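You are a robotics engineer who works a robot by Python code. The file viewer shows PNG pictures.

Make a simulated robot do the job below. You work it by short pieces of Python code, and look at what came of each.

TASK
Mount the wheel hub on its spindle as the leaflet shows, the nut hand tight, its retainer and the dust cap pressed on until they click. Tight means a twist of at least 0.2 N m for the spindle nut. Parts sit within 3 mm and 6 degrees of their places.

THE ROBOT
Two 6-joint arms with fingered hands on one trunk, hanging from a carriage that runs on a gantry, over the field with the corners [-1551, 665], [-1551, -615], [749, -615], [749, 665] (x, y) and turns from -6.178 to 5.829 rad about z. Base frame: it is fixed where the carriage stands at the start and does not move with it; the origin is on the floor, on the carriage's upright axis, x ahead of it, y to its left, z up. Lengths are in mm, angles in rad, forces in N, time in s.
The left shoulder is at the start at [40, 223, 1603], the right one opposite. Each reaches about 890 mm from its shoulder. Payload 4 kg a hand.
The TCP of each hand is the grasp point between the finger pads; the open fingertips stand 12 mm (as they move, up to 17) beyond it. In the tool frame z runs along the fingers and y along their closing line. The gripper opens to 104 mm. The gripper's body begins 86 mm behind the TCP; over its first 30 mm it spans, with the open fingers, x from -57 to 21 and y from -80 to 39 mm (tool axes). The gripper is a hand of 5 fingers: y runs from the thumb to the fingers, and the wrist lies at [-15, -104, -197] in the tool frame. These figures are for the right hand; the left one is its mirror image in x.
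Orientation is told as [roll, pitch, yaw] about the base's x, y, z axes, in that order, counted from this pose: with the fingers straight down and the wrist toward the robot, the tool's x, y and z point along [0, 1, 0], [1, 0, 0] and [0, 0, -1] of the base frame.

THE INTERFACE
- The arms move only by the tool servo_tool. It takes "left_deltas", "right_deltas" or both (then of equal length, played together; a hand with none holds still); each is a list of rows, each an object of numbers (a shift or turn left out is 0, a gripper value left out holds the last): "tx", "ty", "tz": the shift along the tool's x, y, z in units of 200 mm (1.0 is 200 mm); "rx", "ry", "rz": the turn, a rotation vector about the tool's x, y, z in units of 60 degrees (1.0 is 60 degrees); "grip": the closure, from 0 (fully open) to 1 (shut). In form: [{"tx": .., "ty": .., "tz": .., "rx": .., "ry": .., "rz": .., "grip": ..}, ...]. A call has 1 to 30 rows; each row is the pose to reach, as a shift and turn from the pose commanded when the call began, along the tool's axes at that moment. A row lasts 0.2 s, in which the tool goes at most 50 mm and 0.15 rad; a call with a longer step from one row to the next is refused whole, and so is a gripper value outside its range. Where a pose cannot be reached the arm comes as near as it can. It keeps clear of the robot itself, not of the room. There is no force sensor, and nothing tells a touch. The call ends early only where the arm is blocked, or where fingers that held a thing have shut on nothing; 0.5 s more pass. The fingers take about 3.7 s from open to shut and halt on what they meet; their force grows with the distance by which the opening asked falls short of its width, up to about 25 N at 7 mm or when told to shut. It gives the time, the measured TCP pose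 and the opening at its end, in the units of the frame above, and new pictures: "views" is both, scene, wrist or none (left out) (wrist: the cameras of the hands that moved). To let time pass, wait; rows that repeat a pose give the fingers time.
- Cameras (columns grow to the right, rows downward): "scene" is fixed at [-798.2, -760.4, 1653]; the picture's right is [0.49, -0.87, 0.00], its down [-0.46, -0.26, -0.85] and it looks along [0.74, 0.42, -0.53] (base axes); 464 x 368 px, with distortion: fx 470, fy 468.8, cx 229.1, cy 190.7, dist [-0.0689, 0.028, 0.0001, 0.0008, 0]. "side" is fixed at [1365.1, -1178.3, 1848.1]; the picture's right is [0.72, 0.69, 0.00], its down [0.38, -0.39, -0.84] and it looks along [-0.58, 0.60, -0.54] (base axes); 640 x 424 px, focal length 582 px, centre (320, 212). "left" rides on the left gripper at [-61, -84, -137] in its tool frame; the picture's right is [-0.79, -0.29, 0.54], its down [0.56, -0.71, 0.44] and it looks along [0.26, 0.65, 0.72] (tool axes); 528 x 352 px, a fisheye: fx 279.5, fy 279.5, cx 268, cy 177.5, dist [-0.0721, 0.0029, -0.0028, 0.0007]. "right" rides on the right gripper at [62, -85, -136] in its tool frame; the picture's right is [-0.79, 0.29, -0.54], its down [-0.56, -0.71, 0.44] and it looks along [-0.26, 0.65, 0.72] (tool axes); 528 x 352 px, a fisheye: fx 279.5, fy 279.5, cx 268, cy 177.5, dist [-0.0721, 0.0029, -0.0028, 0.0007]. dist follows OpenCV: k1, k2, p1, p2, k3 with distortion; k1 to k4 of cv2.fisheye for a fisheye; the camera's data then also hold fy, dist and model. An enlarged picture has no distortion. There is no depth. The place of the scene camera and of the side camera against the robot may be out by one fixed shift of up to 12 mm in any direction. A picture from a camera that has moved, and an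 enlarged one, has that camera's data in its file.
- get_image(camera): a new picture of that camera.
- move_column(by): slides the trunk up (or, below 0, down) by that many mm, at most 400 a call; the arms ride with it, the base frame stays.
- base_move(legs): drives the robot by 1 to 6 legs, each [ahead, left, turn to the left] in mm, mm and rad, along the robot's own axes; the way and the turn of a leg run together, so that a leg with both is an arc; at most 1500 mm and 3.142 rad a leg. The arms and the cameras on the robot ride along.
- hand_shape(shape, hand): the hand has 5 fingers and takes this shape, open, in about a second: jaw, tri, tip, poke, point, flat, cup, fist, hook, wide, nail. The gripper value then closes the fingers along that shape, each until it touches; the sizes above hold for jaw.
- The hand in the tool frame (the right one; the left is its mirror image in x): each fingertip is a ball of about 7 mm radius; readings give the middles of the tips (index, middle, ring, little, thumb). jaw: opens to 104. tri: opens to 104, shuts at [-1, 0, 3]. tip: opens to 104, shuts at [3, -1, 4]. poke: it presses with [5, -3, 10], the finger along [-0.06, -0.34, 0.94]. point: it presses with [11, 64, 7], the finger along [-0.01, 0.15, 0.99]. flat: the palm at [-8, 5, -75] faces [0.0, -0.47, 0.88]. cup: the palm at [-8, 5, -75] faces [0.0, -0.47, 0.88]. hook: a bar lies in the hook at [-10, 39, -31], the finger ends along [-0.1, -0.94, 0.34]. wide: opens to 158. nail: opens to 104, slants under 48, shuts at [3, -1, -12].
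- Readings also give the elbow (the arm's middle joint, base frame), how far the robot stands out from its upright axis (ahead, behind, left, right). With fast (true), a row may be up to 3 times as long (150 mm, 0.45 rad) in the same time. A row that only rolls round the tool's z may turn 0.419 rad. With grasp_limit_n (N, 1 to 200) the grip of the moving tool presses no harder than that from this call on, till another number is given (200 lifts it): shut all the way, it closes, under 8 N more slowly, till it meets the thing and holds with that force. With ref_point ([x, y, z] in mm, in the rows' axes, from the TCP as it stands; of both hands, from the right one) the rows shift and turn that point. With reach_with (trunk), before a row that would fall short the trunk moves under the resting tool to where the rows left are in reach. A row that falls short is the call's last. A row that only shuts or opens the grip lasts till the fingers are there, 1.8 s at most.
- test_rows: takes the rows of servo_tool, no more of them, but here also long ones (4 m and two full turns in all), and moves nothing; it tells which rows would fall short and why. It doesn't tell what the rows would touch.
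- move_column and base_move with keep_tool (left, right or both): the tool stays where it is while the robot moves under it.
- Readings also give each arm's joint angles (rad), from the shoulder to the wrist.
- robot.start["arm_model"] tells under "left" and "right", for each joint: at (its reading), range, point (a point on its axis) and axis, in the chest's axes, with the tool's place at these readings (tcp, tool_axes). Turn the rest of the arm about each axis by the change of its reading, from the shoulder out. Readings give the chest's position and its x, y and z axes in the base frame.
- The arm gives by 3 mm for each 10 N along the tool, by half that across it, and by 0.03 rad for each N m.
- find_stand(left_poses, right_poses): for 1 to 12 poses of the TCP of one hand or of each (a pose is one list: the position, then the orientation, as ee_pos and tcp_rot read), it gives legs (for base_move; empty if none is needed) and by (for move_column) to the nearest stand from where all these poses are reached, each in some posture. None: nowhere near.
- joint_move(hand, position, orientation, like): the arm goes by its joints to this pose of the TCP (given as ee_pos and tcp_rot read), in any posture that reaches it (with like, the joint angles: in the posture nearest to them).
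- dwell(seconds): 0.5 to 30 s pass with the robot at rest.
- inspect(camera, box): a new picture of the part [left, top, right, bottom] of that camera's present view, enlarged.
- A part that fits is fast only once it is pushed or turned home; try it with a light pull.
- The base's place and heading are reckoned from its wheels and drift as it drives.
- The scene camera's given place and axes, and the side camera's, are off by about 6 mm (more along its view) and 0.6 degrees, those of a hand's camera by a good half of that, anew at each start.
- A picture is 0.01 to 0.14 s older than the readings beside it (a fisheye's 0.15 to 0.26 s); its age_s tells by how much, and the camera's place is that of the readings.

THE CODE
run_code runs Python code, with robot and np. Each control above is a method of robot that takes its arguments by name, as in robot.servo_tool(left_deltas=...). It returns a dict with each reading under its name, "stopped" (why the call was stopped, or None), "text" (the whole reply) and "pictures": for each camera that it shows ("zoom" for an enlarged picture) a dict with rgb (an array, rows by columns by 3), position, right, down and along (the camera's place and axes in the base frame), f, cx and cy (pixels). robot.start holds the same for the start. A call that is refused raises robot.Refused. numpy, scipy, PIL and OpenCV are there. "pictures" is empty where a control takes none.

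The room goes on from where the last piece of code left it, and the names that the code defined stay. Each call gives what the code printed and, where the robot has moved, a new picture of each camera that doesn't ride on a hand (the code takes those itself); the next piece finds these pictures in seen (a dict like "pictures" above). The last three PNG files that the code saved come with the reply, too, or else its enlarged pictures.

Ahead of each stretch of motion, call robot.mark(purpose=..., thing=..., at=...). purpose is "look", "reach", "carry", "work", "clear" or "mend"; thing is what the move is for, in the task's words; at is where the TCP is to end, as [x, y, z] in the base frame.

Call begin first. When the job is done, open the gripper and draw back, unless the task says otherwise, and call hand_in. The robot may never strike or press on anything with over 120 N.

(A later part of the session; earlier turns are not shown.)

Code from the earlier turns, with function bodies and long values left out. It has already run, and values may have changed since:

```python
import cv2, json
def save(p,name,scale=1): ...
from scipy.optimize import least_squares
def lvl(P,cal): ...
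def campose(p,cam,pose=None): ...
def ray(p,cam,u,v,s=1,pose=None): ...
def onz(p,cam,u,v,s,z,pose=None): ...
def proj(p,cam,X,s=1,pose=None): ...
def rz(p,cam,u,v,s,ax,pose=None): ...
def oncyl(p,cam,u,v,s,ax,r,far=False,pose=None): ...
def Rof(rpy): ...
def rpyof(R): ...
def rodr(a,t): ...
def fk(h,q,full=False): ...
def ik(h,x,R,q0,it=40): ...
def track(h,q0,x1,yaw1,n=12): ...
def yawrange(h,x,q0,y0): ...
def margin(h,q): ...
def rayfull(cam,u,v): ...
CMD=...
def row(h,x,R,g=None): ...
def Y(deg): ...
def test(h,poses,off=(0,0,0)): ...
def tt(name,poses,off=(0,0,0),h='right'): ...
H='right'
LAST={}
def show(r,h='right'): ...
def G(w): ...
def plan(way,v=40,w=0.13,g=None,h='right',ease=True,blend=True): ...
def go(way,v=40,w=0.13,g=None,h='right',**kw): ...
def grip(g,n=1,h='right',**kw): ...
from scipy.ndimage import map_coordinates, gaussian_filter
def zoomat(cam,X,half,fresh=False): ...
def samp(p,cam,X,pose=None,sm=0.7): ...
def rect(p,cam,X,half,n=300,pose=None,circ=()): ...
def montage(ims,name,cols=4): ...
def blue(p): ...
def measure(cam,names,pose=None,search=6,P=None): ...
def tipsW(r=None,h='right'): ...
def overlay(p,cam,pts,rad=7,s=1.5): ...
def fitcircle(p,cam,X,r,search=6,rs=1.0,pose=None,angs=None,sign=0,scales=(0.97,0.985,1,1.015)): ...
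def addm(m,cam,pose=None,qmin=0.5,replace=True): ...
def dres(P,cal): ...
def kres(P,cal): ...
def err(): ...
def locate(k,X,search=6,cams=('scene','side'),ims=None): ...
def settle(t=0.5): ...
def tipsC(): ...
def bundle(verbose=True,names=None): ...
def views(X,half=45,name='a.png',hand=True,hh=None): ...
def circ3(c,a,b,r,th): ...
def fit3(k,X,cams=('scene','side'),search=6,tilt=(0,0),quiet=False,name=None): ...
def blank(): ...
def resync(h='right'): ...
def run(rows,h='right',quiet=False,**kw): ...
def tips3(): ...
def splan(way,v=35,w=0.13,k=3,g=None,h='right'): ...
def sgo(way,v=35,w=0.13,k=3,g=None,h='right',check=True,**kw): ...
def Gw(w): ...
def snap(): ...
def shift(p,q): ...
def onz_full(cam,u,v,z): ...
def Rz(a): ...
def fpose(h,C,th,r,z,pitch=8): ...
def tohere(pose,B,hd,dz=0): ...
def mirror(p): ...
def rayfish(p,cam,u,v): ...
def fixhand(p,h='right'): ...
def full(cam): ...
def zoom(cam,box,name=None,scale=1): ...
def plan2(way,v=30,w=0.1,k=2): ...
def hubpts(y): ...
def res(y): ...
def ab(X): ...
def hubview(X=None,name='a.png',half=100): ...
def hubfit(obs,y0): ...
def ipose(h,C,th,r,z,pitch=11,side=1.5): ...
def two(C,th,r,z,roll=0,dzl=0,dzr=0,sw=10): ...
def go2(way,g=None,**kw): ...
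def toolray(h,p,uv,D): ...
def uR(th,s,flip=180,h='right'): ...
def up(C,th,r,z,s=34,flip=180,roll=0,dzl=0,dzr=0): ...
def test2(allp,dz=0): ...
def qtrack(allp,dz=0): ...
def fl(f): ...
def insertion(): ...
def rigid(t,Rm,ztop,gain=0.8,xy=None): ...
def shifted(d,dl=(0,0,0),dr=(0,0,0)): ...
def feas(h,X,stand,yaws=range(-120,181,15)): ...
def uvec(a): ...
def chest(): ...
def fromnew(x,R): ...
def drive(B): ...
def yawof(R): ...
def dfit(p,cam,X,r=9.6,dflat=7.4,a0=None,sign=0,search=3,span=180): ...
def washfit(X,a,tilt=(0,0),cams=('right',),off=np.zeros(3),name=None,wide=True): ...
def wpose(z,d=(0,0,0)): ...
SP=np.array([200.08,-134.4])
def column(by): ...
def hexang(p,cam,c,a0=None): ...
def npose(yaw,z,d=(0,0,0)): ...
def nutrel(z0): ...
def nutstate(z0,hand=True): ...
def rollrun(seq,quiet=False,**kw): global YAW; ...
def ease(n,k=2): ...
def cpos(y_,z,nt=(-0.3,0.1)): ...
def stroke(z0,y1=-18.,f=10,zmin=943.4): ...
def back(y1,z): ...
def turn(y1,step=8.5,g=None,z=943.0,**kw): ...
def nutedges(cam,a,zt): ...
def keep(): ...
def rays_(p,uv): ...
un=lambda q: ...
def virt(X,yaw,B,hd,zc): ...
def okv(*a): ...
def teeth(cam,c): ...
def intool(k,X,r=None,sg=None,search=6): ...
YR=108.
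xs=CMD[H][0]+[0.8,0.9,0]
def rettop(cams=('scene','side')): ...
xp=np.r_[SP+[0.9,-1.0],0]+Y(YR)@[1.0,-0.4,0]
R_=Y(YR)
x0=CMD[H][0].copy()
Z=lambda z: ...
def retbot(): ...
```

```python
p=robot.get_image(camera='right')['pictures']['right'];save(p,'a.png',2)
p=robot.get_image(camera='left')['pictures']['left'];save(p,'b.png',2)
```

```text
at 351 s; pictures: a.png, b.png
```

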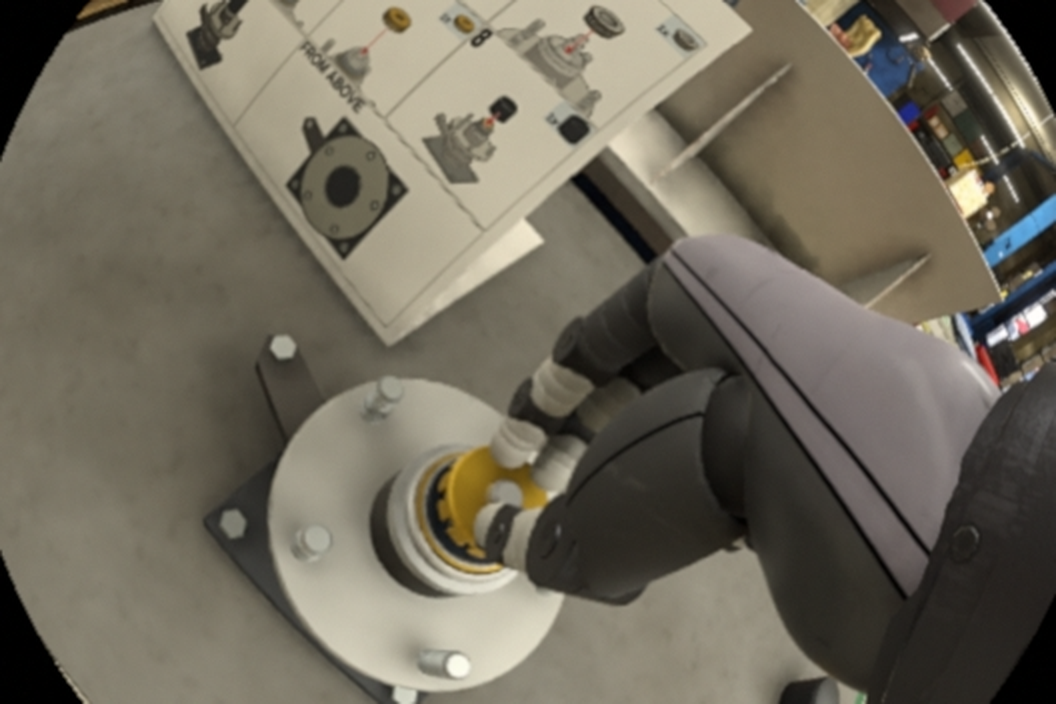

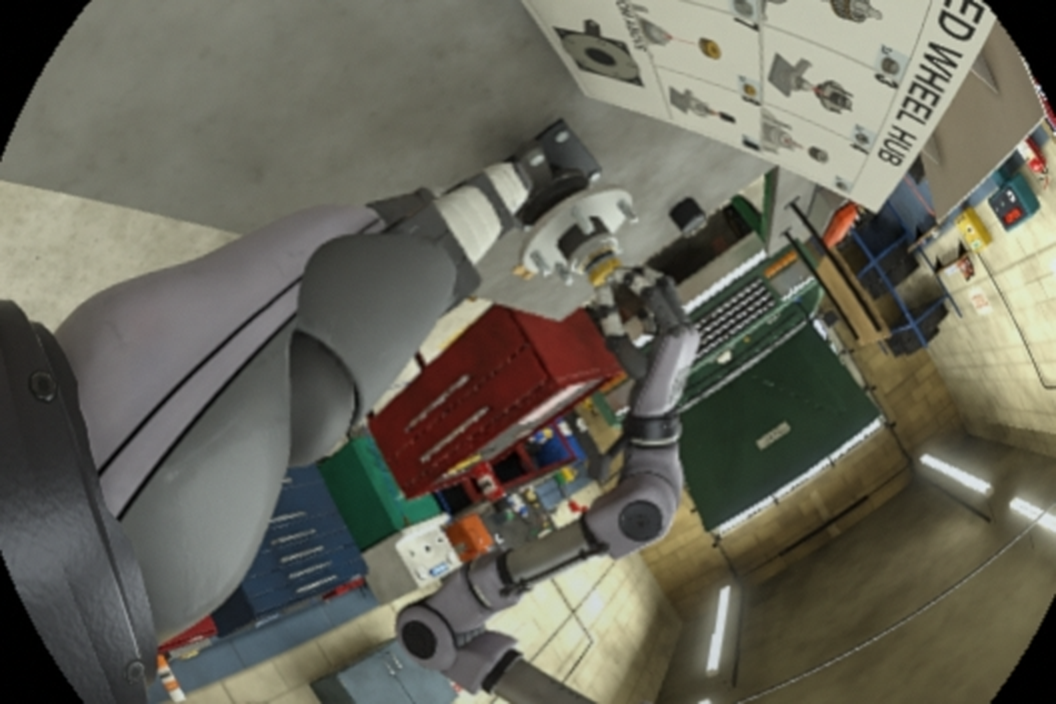

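```python
ims=[robot.inspect(camera='right',box=[225,45,263,83])['pictures']['zoom']['rgb'].astype(float) for _ in range(3)]
im=np.mean(ims,0).astype(np.uint8);print(im.shape)
h_,w_=im.shape[:2];M=cv2.getRotationMatrix2D((w_/2,h_/2),43,1.0);M[:,2]+=0
rot=cv2.warpAffine(im,M,(w_,h_),flags=cv2.INTER_CUBIC)
from PIL import Image
Image.fromarray(cv2.resize(rot,None,fx=2,fy=2,interpolation=cv2.INTER_CUBIC)).save('a.png')
save(robot.inspect(camera='left',box=[285,115,321,151])['pictures']['zoom'],'b.png',2)
```

```text
(528, 528, 3)
at 351 s; pictures: a.png, b.png
```

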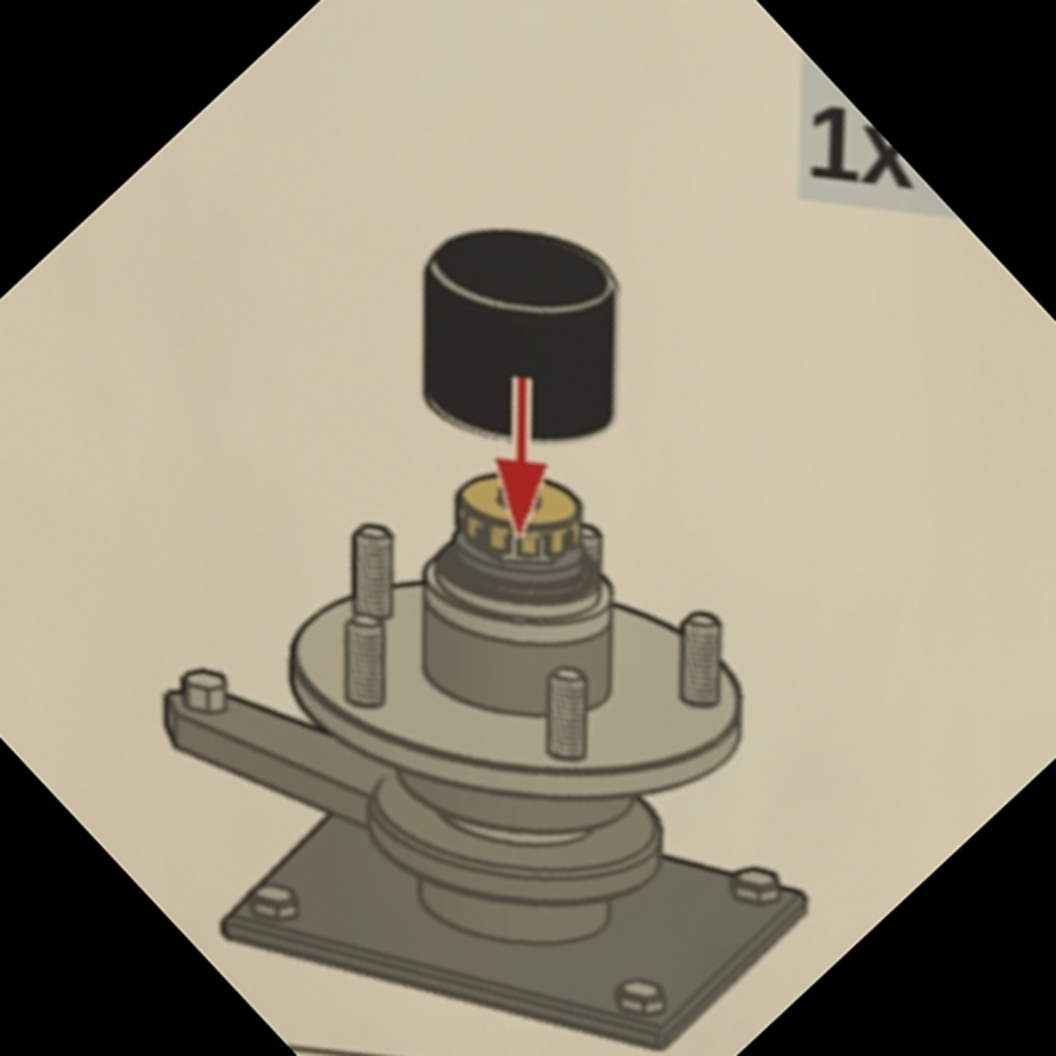

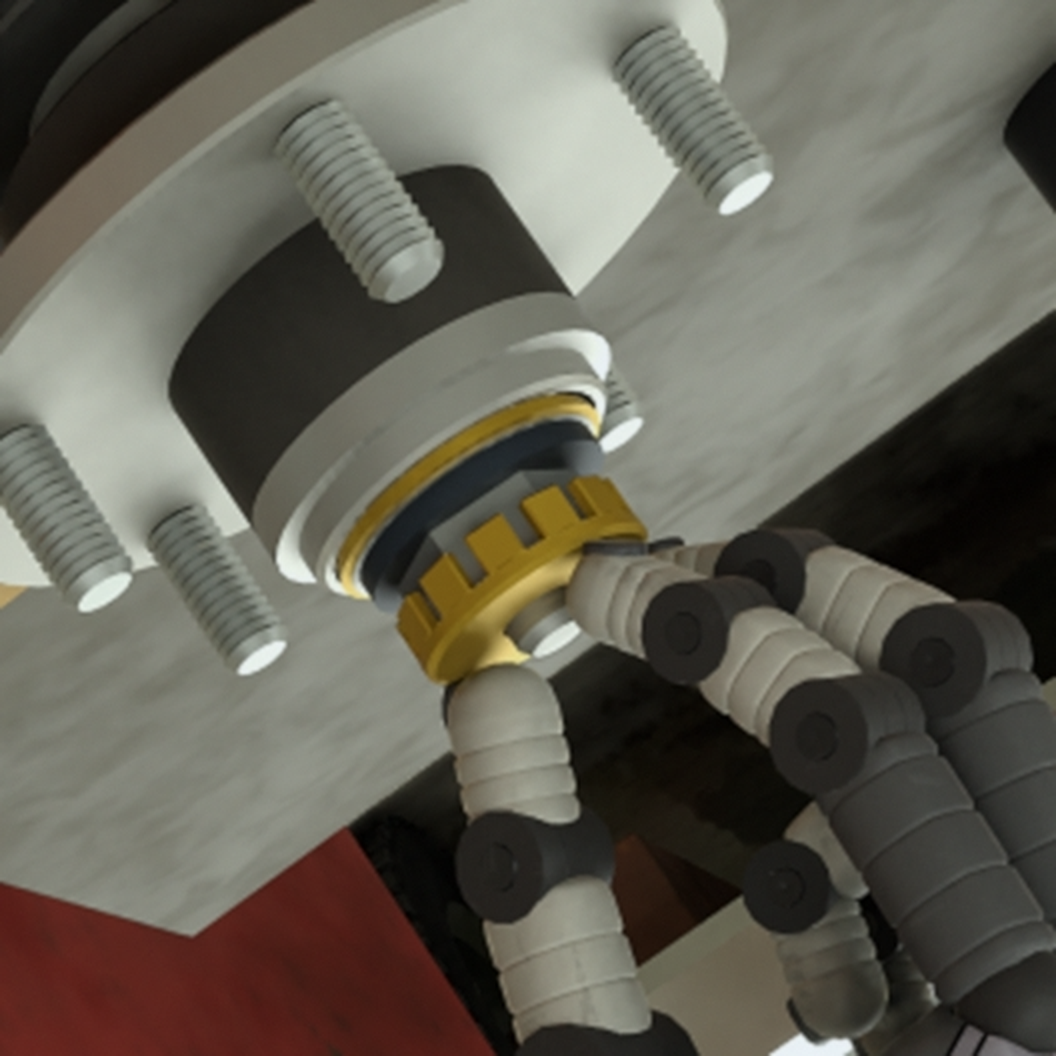

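```python
for z in (942,940,938):
    try:
        go([(Z(z),R_)],v=0.7)
    except RuntimeError:
        print(LAST['text'][:600]);break
    zb=retbot();print(tips3())
    if zb<934.5: break
views(np.r_[SP,944],30)
```

```text
t 352.7 stopped None | pos [ 198.5 -134.7  956.4] rpy(deg) [  0.2   0.3 107.7] w 13.7 | err [-1.7  1.4 14.4] [-0.33  0.08 -0.28] | q [-0.68  0.08  0.    2.28  0.27 -0.99 -0.35] chest [-60.3, -379.5, 1473.8]
scene teeth bottom [935.2  935.12 935.08]
side teeth bottom [935.24 935.16 935.04]
[[6.8, 13.6, 3.7], [-9.4, 12.8, 4.7], [-0.5, -15.3, 2.8]]
t 353.7 stopped None | pos [ 198.8 -135.6  957.4] rpy(deg) [  0.1   0.4 107.6] w 10.9 | err [-1.4  0.5 17.4] [-0.4  -0.07 -0.4 ] | q [-0.68  0.08  0.    2.29  0.27 -1.   -0.35] chest [-60.2, -379.6, 1473.9]
scene teeth bottom [935.2  935.16 935.12]
side teeth bottom [935.24 935.12 935.04]
[[6.8, 13.6, 3.7], [-10.1, 14.5, 3.6], [-0.2, -13.6, 3.0]]
t 354.6 stopped None | pos [ 198.6 -135.3  957.1] rpy(deg) [  0.2   0.1 107.7] w 13.7 | err [-1.6  0.8 19.1] [-0.16  0.13 -0.34] | q [-0.68  0.08  0.    2.28  0.27 -0.99 -0.35] chest [-60.2, -379.6, 1473.9]
scene teeth bottom [935.2  935.16 935.12]
side teeth bottom [935.24 935.16 935.04]
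[[6.8, 13.6, 3.7], [-10.0, 12.4, 3.4], [0.6, -14.5, 3.2]]
at 355 s; pictures: scene, side, a.png
```

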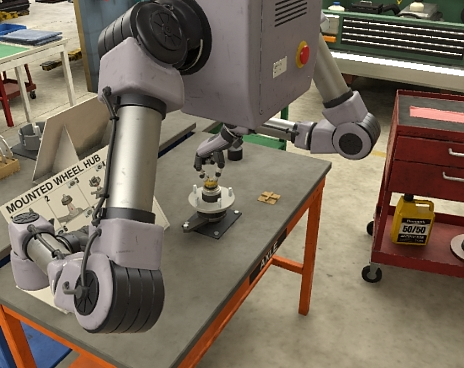

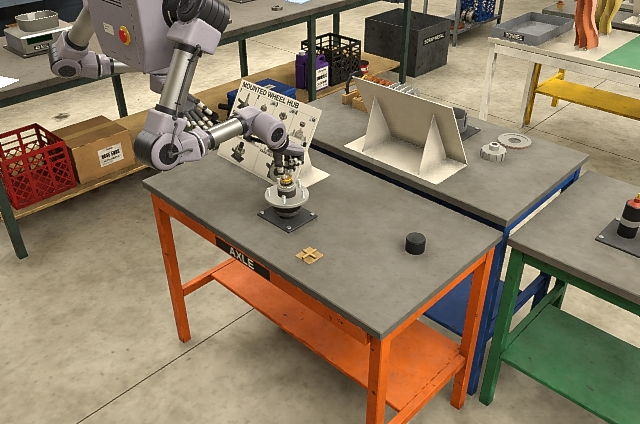

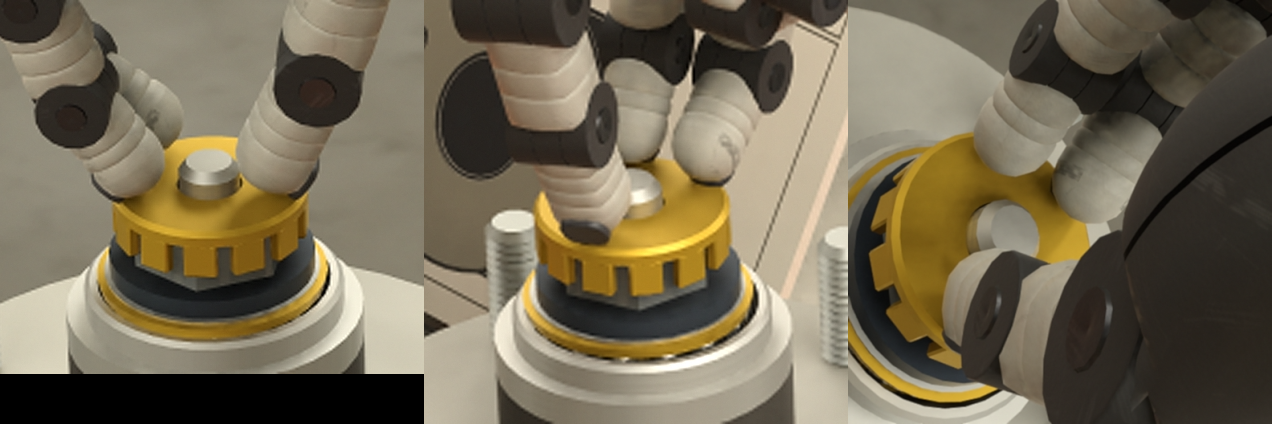

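```python
xg=np.r_[SP+[0.9,-1.3],0]-Y(YR)@[-0.7,0.,0];Zg=lambda z:np.r_[xg[:2],z]
robot.mark(purpose='work',thing='nut retainer',at=[float(v) for v in Zg(949)])
run([(Z(945),R_,None),(Z(953),R_,None),(Z(960),R_,None),(Z(960),R_,G(45)),(Zg(954),R_,None),(Zg(948),R_,None),(Zg(945),R_,None)],grasp_limit_n=8)
retbot();rettop()
grip(G(28),2);print(tips3());retbot()
go([(Zg(949),R_)],v=1.3);settle();retbot();rettop()
views(np.r_[SP,944],30)
```

```text
t 357.3 stopped None | pos [ 198.6 -136.4  945. ] rpy(deg) [  0.   -0.1 107.9] w 44.2 | err [-1.7 -0.5  0. ] [ 0.11  0.04 -0.11] | q [-0.68  0.08  0.    2.25  0.28 -0.95 -0.37] chest [-60.8, -379.3, 1473.7]
scene teeth bottom [935.24 935.16 935.12]
side teeth bottom [935.24 935.16 935.  ]
scene retainer top [945.4 945.3 945.3 945.4 945.4 945.2 945.3 945.3 945.3] median 945.32
side retainer top [945.4 945.  945.1 945.2 945.2 945.2 945.7 945.4 945.5] median 945.24
t 358.8 stopped None | pos [ 198.8 -136.3  944.9] rpy(deg) [  0.   -0.1 107.9] w 31.9 | err [-1.5 -0.4 -0.1] [ 0.11  0.04 -0.11] | q [-0.68  0.09  0.    2.25  0.28 -0.95 -0.37] chest [-60.8, -379.4, 1473.7]
[[8.4, 23.7, 4.0], [-10.1, 22.4, 4.2], [0.1, -24.4, 3.1]]
scene teeth bottom [935.2  935.16 935.12]
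side teeth bottom [935.24 933.4  935.04]
t 360.0 stopped None | pos [ 197.6 -135.2  948.4] rpy(deg) [  0.   -0.1 107.9] w 31.7 | err [-2.7  0.7 -0.6] [ 0.11  0.04 -0.11] | q [-0.68  0.09  0.    2.26  0.28 -0.96 -0.36] chest [-59.1, -378.4, 1472.7]
t 360.5 stopped None | pos [ 197.6 -135.2  948.7] rpy(deg) [  0.   -0.1 107.9] w 31.7 | err [-2.7  0.7 -0.3] [ 0.11  0.04 -0.11] | q [-0.68  0.09  0.    2.26  0.28 -0.96 -0.36] chest [-59.1, -378.4, 1472.7]
scene teeth bottom [935.24 935.16 935.12]
side teeth bottom [935.24 935.12 935.04]
scene retainer top [945.4 945.4 945.4 945.4 945.4 945.2 945.3 945.3 945.3] median 945.36
side retainer top [945.1 945.2 944.9 944.6 945.2 945.3 945.7 952.2 939.8] median 945.2
at 360 s; pictures: scene, side, a.png
```

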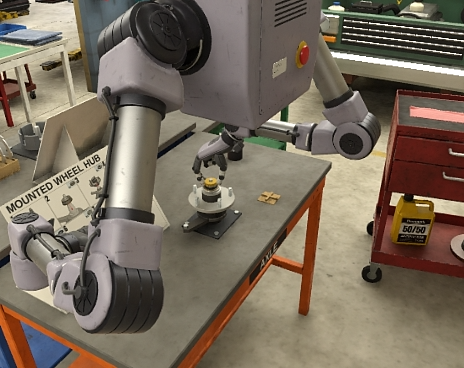

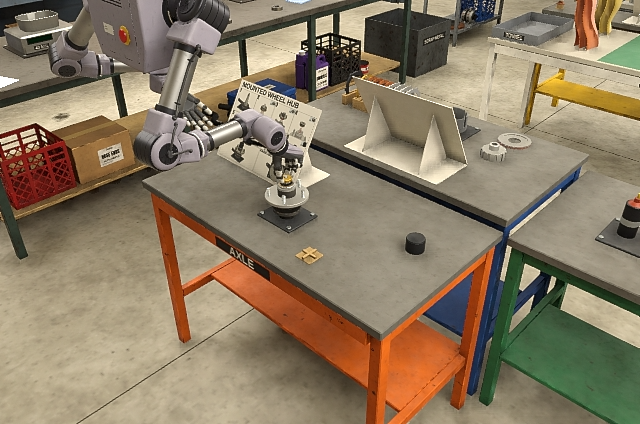

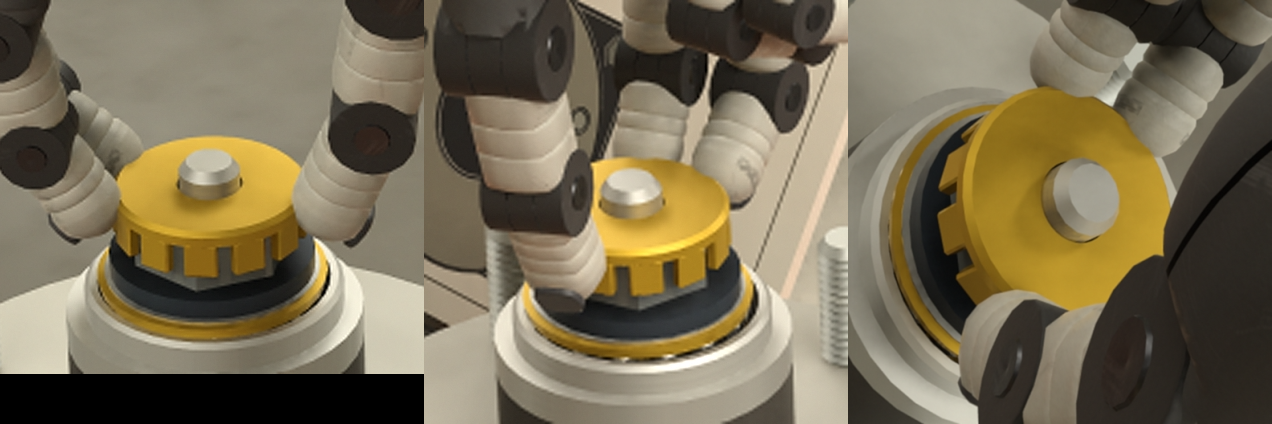

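```python
ims=[robot.inspect(camera='right',box=[222,42,260,80])['pictures']['zoom']['rgb'].astype(float) for _ in range(6)]
im=np.mean(ims,0).astype(np.float32)
h_,w_=im.shape[:2];M=cv2.getRotationMatrix2D((w_/2,h_/2),43.5,7.0);M[:,2]+=np.array([520-264,330-264])
rot=np.clip(cv2.warpAffine(im,M,(1040,1040),flags=cv2.INTER_CUBIC)*1.15,0,255).astype(np.uint8)
Image.fromarray(rot).save('a.png')
p=zoomat('scene',np.r_[SP,918.],42);save(p,'b.png',2)
o,_=campose(p,'scene');v=(o[:2]-SP)/np.linalg.norm(o[:2]-SP)
from scipy.signal import find_peaks
for r_ in (29,25.2):
    zs=np.arange(880,930,0.05);I=np.mean([samp(p,'scene',np.c_[np.tile(SP+r_*(Rz(a)[:2,:2]@v),(len(zs),1)),zs][None])[0].sum(-1) for a in range(-20,21,4)],0)
    g=gaussian_filter(I,3,order=1);k,_=find_peaks(np.abs(g),height=0.6);print(r_,[(round(zs[i],2),round(g[i],1)) for i in k])
```

```text
29 [(np.float64(886.95), np.float64(-10.6)), (np.float64(910.9), np.float64(14.7)), (np.float64(917.95), np.float64(1.3)), (np.float64(925.3), np.float64(7.8)), (np.float64(927.0), np.float64(-13.7)), (np.float64(928.55), np.float64(-0.6)), (np.float64(929.7), np.float64(-1.8))]
25.2 [(np.float64(884.4), np.float64(-10.8)), (np.float64(908.45), np.float64(14.2)), (np.float64(915.5), np.float64(1.1)), (np.float64(922.85), np.float64(8.2)), (np.float64(924.55), np.float64(-14.3)), (np.float64(927.45), np.float64(-2.5)), (np.float64(928.35), np.float64(4.6)), (np.float64(929.2), np.float64(-5.0)), (np.float64(929.7), np.float64(-5.7))]
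at 360 s; pictures: a.png, b.png
```

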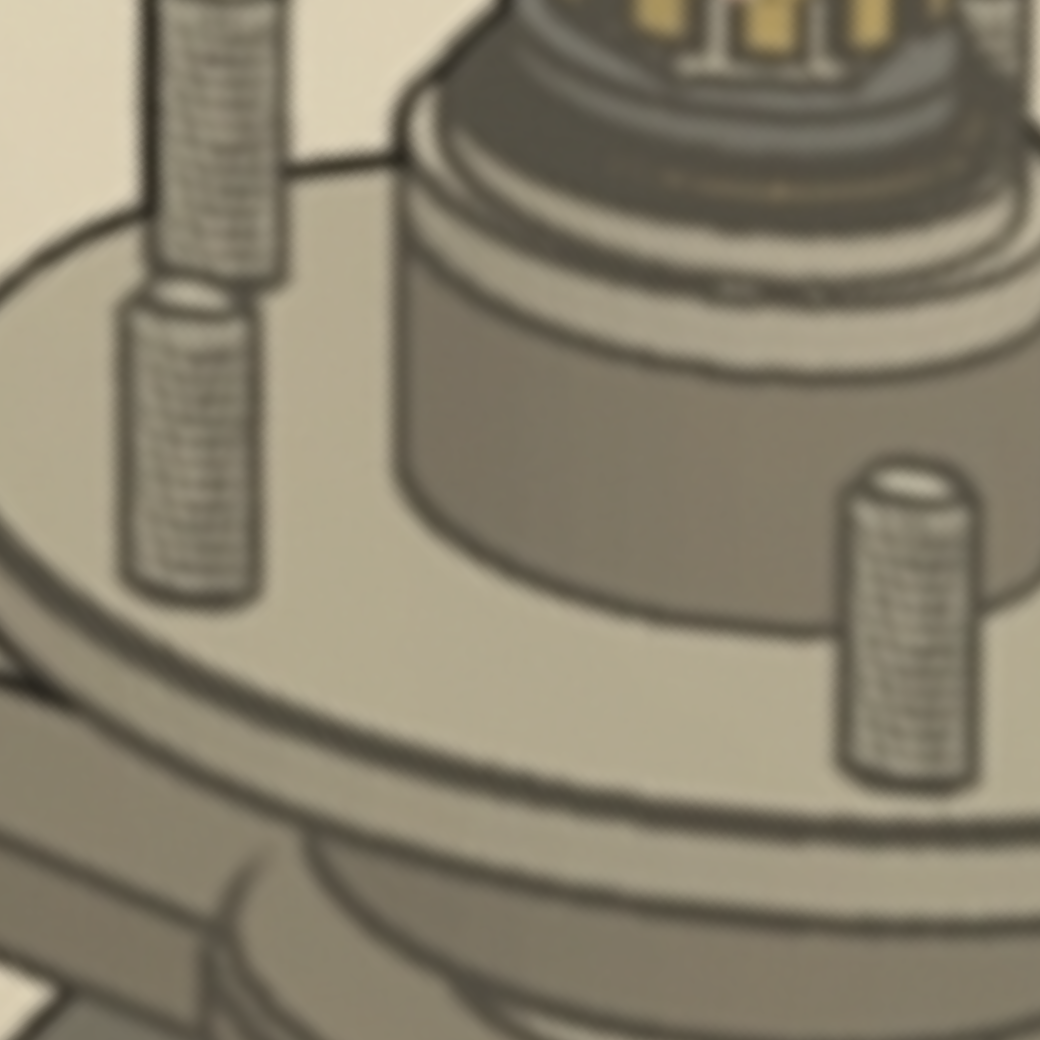

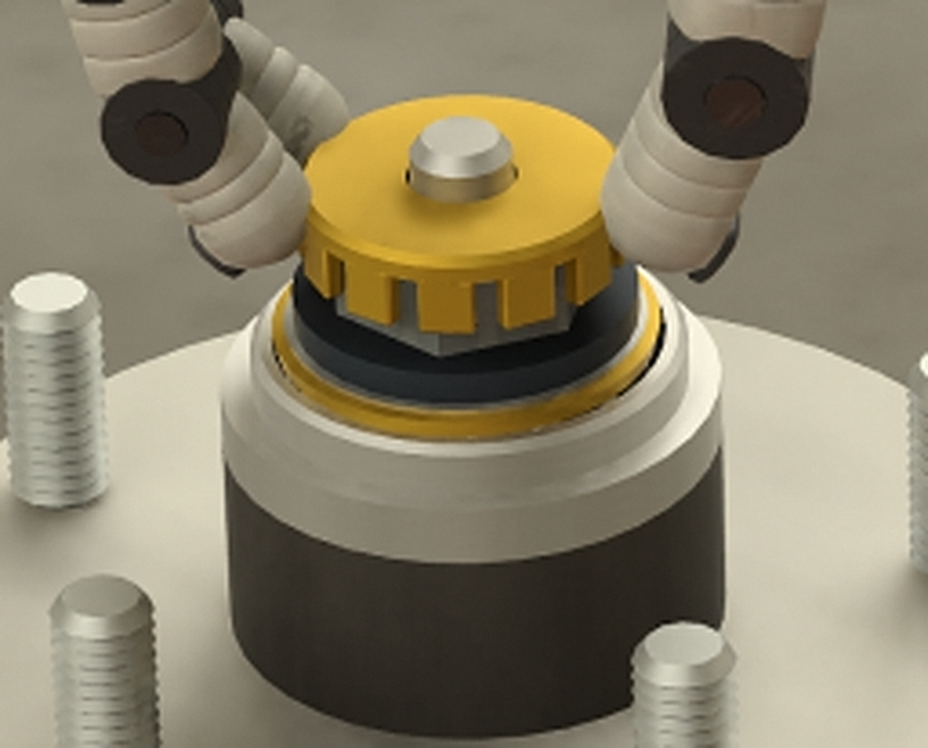

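```python
M=cv2.getRotationMatrix2D((w_/2,h_/2),43.5,6.0);M[:,2]+=np.array([340-264,660-264])
rotf=cv2.warpAffine(im,M,(1040,1040),flags=cv2.INTER_CUBIC);rot=np.clip(rotf*1.15,0,255).astype(np.uint8)
Image.fromarray(rot).save('a.png')
```

```text
at 360 s; pictures: a.png
```

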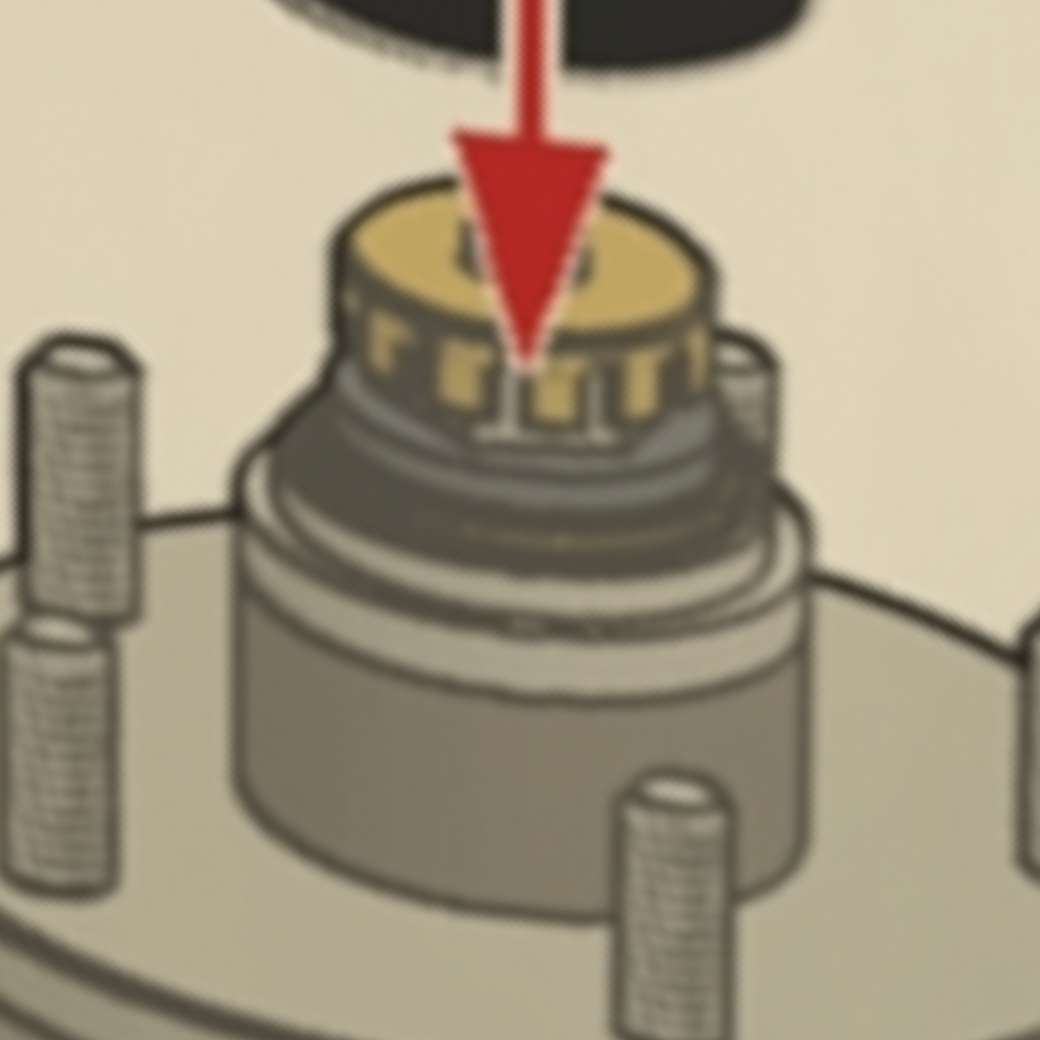

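```python
from scipy.ndimage import map_coordinates
from scipy.optimize import minimize
gI=gaussian_filter(rotf.mean(-1),2);ridge=gaussian_filter(rotf.mean(-1),4,order=(2,0))+gaussian_filter(rotf.mean(-1),4,order=(0,2))
def pj(q,r,z,a):
    a=np.radians(a);X=r*np.sin(a);D=r*np.cos(a);dz=z-918.0;w=1+q[7]*1e-3*dz+q[8]*1e-3*D
    return q[0]+(q[2]*X+q[6]*(dz-0.45*D))*w,q[1]+(q[3]*X+q[4]*D-q[5]*dz)*w
CI=[(29,886.95,np.r_[np.arange(-88,15,2),np.arange(55,88,2)]),(29,910.95,np.arange(-85,85,2)),(29,917.95,np.r_[np.arange(-115,-20,2),np.arange(20,115,2)])]
def cost(q): return -sum(map_coordinates(ridge,pj(q,*c)[::-1],order=1).sum() for c in CI)+0.3*(q[7]**2+q[8]**2)
best=min((minimize(cost,np.array([523,509,9.8,0.83,4.3,9.08,0.05,0,0])+np.random.default_rng(i).normal(size=9)*[1,3,.03,.05,.1,.05,.02,.3,.3],method='Powell') for i in range(8)),key=lambda s:s.fun);q=best.x;print(q.round(2),best.fun)
o=rot.copy()
def dr(r,z,a,col):
    for u,v in zip(*pj(q,r,z,a)): cv2.circle(o,(int(u),int(v)),2,col,-1)
for c in CI: dr(*c,(0,0,255))
dr(19.85,930.15,np.arange(-90,90,4),(0,255,255));dr(19.85,926.15,np.arange(-90,90,4),(0,255,255))
dr(18.4,944.9,np.arange(0,360,4),(0,255,0));dr(18.4,935.15,np.arange(-90,90,4),(0,255,0))
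dr(18.4,942.9,np.arange(0,360,8),(255,0,255));dr(18.4,933.15,np.arange(-90,90,8),(255,0,255))
Image.fromarray(o).save('a.png')
```

```text
[523.57 517.57   9.87   1.12   3.98   9.15   0.09   0.25   0.03] -139.73445259355083
at 360 s; pictures: a.png
```

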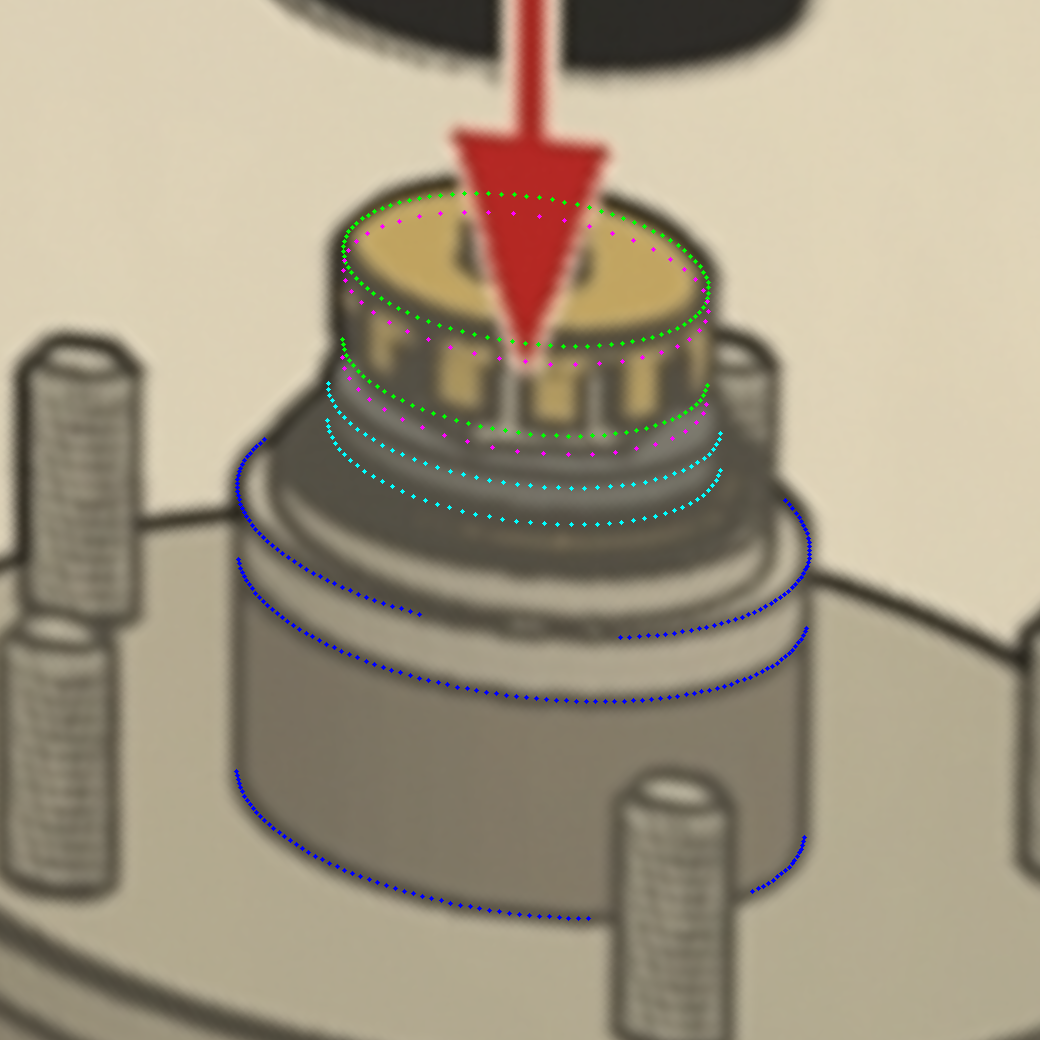

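```python
ims=[robot.inspect(camera='right',box=[152,12,192,52])['pictures']['zoom']['rgb'].astype(float) for _ in range(4)]
im7=np.mean(ims,0).astype(np.float32)
M=cv2.getRotationMatrix2D((264,264),46,4.0);M[:,2]+=np.array([520-264,520-264])
rotf7=cv2.warpAffine(im7,M,(1040,1040),flags=cv2.INTER_CUBIC);rot7=np.clip(rotf7*1.15,0,255).astype(np.uint8)
Image.fromarray(rot7).save('a.png')
```

```text
at 360 s; pictures: a.png
```

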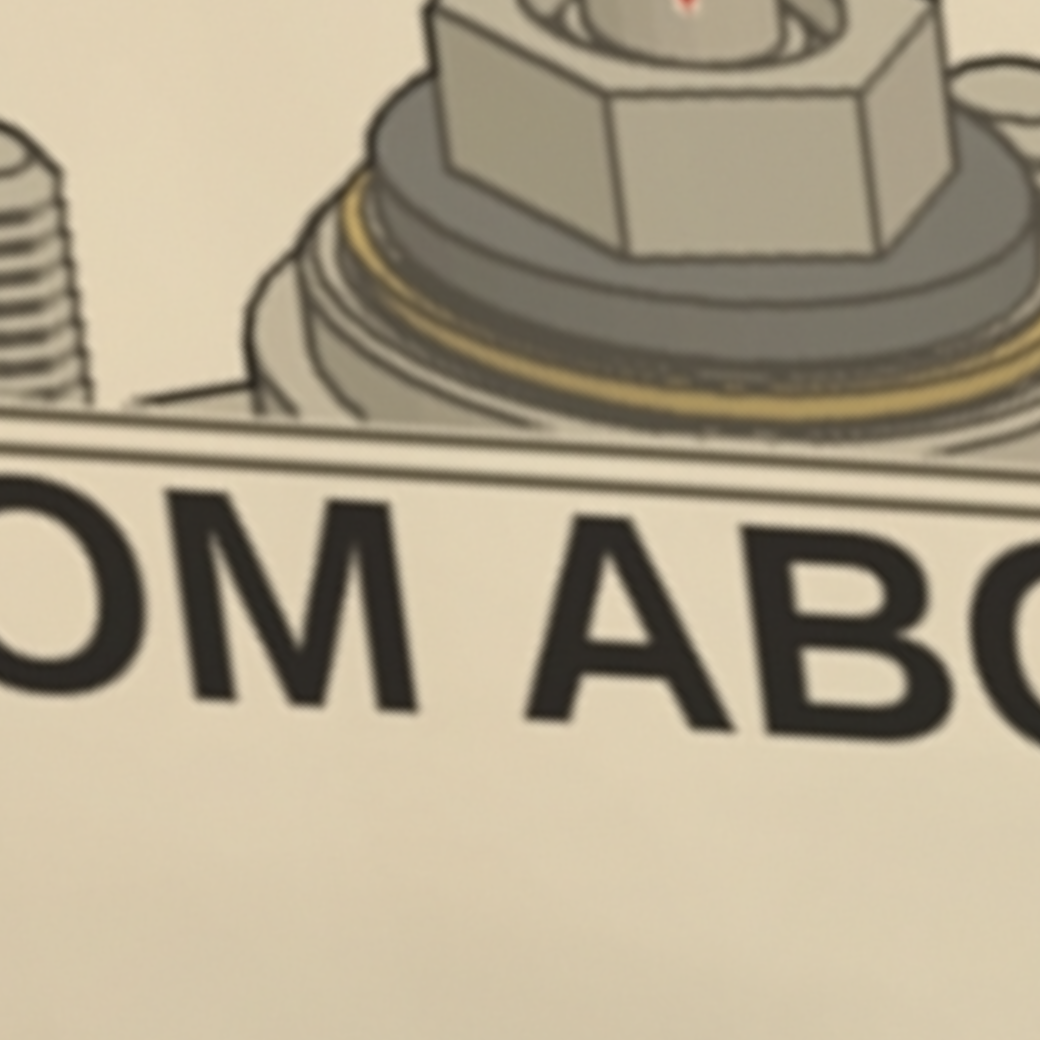

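```python
M=cv2.getRotationMatrix2D((264,264),46,4.0);M[:,2]+=np.array([520-264-180,520-264+400])
rotf7=cv2.warpAffine(im7,M,(1040,1040),flags=cv2.INTER_CUBIC);o=np.clip(rotf7*1.15,0,255).astype(np.uint8)
uv=np.array([[429,5],[607,94],[860,93],[936,3],[449,166],[628,257],[879,256],[955,165]],float)+[-180,400]
def P3(q,r,z,a):
    a=np.radians(np.atleast_1d(a));X=r*np.sin(a);D=r*np.cos(a);V=(z-930.15)*np.cos(q[6])-D*np.sin(q[6])
    return np.c_[q[0]+q[2]*X+q[3]*V,q[1]+q[4]*X+q[5]*V]
f=lambda q:np.r_[P3(q,15.53,941.15,q[7]+np.arange(4)*60)-uv[:4],P3(q,15.53,930.15,q[7]+np.arange(4)*60)-uv[4:]].ravel()
s=least_squares(f,[520,570,16,-2,1,-16,0.45,-80]);q7=s.x;print(q7.round(2),np.abs(s.fun).max())
def d7(r,z,a,col):
    for u,v in P3(q7,r,z,a): cv2.circle(o,(int(u),int(v)),2,col,-1)
A_=np.arange(-110,110,4)
d7(4.46,950.2,np.arange(0,360,10),(0,160,0));d7(9.56,941.15,np.arange(0,360,6),(0,160,0));d7(19.85,930.15,A_,(0,255,255));d7(19.85,926.15,A_,(0,255,255));d7(29,917.95,np.arange(-130,130,3),(0,0,255));d7(22.6,924.2,A_,(0,0,255));d7(25.2,917.95,A_,(255,0,255))
Image.fromarray(o).save('a.png')
```

```text
[522.12 565.88  16.71  -1.97   1.16 -16.16   0.42 -79.59] 1.125000106724599
at 360 s; pictures: a.png
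```

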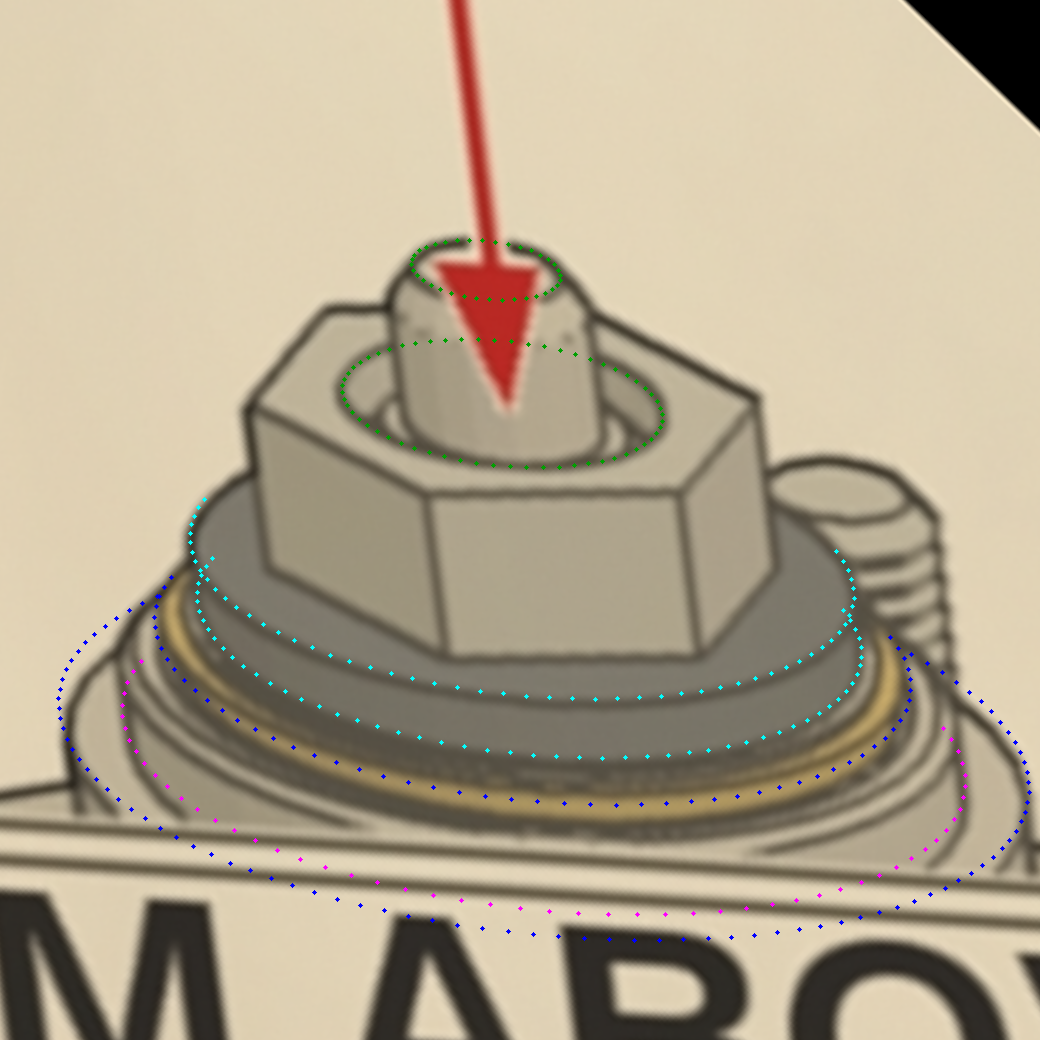

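```python
def ringfit(r,z0,span=70,sg=0,cams=('scene','side'),c0=None,w=2.5,fitr=False):
    """front arcs of a circle on a cylinder wall in both fixed cameras -> centre, z, tilt"""
    c0=SP if c0 is None else np.array(c0);E=[];O=[]
    for cam in cams:
        p=zoomat(cam,np.r_[c0,z0],r+10);o,_=campose(p,cam);v=(o[:2]-c0)/np.linalg.norm(o[:2]-c0);zs=np.arange(z0-w,z0+w,0.04)
        for a in np.arange(-span,span+1,2.):
            q=c0+r*(Rz(a)[:2,:2]@v);I=samp(p,cam,np.c_[np.tile(q,(len(zs),1)),zs][None])[0].sum(-1);g=gaussian_filter(I,3,order=1,mode='nearest');m=np.abs(g) if sg==0 else sg*g;k=m.argmax()
            if 2<k<len(zs)-3 and m[k]>0.5: E.append(np.r_[q,zs[k]]);O.append(o)
    E=np.array(E);O=np.array(O);D=E-O
    def res(y):
        t=(y[2]-O[:,2])/D[:,2];return np.linalg.norm((O+D*t[:,None])[:,:2]-y[:2],axis=1)-(y[3] if fitr else r)
    s=least_squares(res,np.r_[c0,z0,r],loss='cauchy',f_scale=0.1);print('ring r',round(s.x[3],2),'z',s.x[2].round(2),'off',(s.x[:2]-SP).round(2),'q',(np.abs(s.fun)<0.2).mean().round(2),len(E));return s.x
ringfit(29,910.9,sg=1,span=80,fitr=True);ringfit(29,887,sg=-1,span=80,fitr=True);ringfit(22.6,923,sg=-1,span=80,fitr=True,w=1.5)
cC,tC,qC=fit3('cap',np.array([601.5,5.5,842.]),name='a.png')
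ringfit(29,800,sg=-1,c0=cC[:2],fitr=True,span=80)
```

```text
ring r 28.87 z 910.07 off [1.1  0.52] q 0.92 160
ring r 28.87 z 886.16 off [1.11 0.5 ] q 0.74 156
ring r 22.85 z 922.76 off [0.39 0.94] q 0.53 156
cap ('scene', 'side') centre [602.14   5.41 842.77] tilt(deg about x,y) [ 0.1 -0. ] q 0.53 | in tool [-425.83   10.24  106.23]
ring r 28.96 z 800.53 off [401.82 140.12] q 0.88 162
at 360 s; pictures: a.png
```

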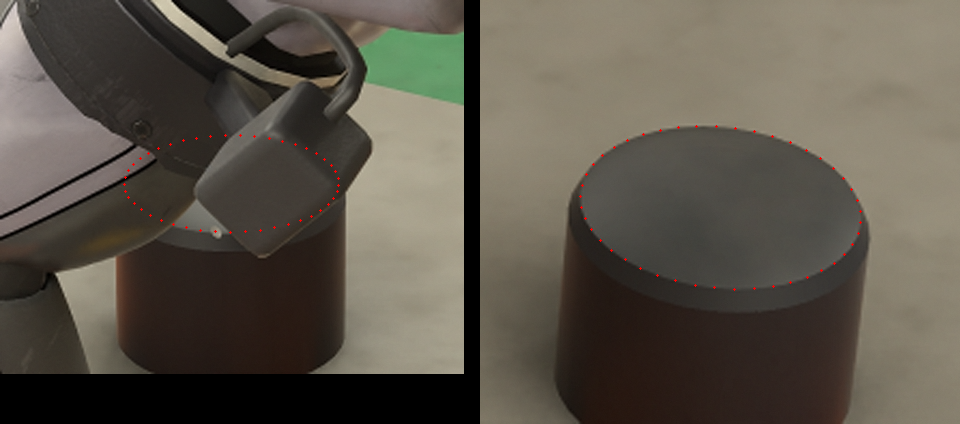

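```python
HB=SP+[1.1,0.5];cC=np.array([601.9,5.6,842.5]);YC=55.
xc_=np.r_[cC[:2]+[0.5,-1.5],833.]-Y(YC)@[-0.6,0.2,0]
x0=CMD[H][0].copy()
way=[(x0+[0,0,28],Y(108),12),(np.array([320,-95,975.]),Y(92),35),(xc_+[-25,-9,75],Y(YC+2),35),(xc_+[0,0,40],Y(YC),18)]
rows=splan(way,k=2,g=G(78));print(len(rows),test(H,[r[:2] for r in rows]).split('\n')[0],test(H,[r[:2] for r in rows[::2]]+[(xc_,Y(YC))]).split('\n')[0])
robot.mark(purpose='clear',thing='nut retainer',at=[float(v) for v in x0])
grip(G(50))
robot.mark(purpose='reach',thing='dust cap',at=[float(v) for v in xc_])
sgo(way,k=2,g=G(78));settle()
cC,tC,qC=fit3('cap',cC);a_,c_,p=intool('cap',cC);rettop();retbot()
pa=zoomat('scene',np.r_[SP,938],32);pb=zoomat('side',np.r_[SP,938],32);montage([pa['rgb'],pb['rgb'][:,108:532],cv2.resize(p['rgb'],(424,424))],'a.png')
```

```text
19 every row is in reach every row is in reach
t 362.1 stopped None | pos [ 197.9 -134.6  947.9] rpy(deg) [  0.   -0.1 107.9] w 49.8 | err [-2.4  1.3 -1.1] [ 0.11  0.04 -0.11] | q [-0.68  0.09  0.    2.26  0.28 -0.96 -0.36] chest [-59.0, -378.3, 1472.7]
t 366.3 stopped None | pos [598.8   4.9 873.4] rpy(deg) [ 0.2 -0.2 54.9] w 78.3 | err [-3.   0.6  0.4] [ 0.27  0.09 -0.05] | q [ 0.01  0.65  0.    1.03  0.45 -0.54  0.42] chest [-59.1, -378.3, 1472.7]
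t 366.8 stopped None | pos [598.9   4.8 873.5] rpy(deg) [ 0.2 -0.2 54.9] w 78.3 | err [-2.9  0.5  0.5] [ 0.32  0.06 -0.05] | q [ 0.01  0.65  0.    1.03  0.45 -0.54  0.42] chest [-59.0, -378.3, 1472.7]
cap ('scene', 'side') centre [601.83   5.83 842.37] tilt(deg about x,y) [0.1 0. ] q 0.71 | in tool [ 0.86  1.29 30.63]
cap at given z [603.76   4.09 842.37] tool [-1.72  0.97 30.63] r 26.74 q 0.89 | by size [604.11   4.19 841.77] tool [-1.95  1.25 31.23]
scene retainer top [945.4 945.4 945.4 945.4 945.4 945.4 945.4 945.4 945.4] median 945.4
side retainer top [945.2 945.1 945.2 945.2 945.2 945.3 945.7 945.5 945.4] median 945.24
scene teeth bottom [935.24 935.16 935.12]
side teeth bottom [935.24 935.16 935.  ]
at 367 s; pictures: scene, side, a.png
```

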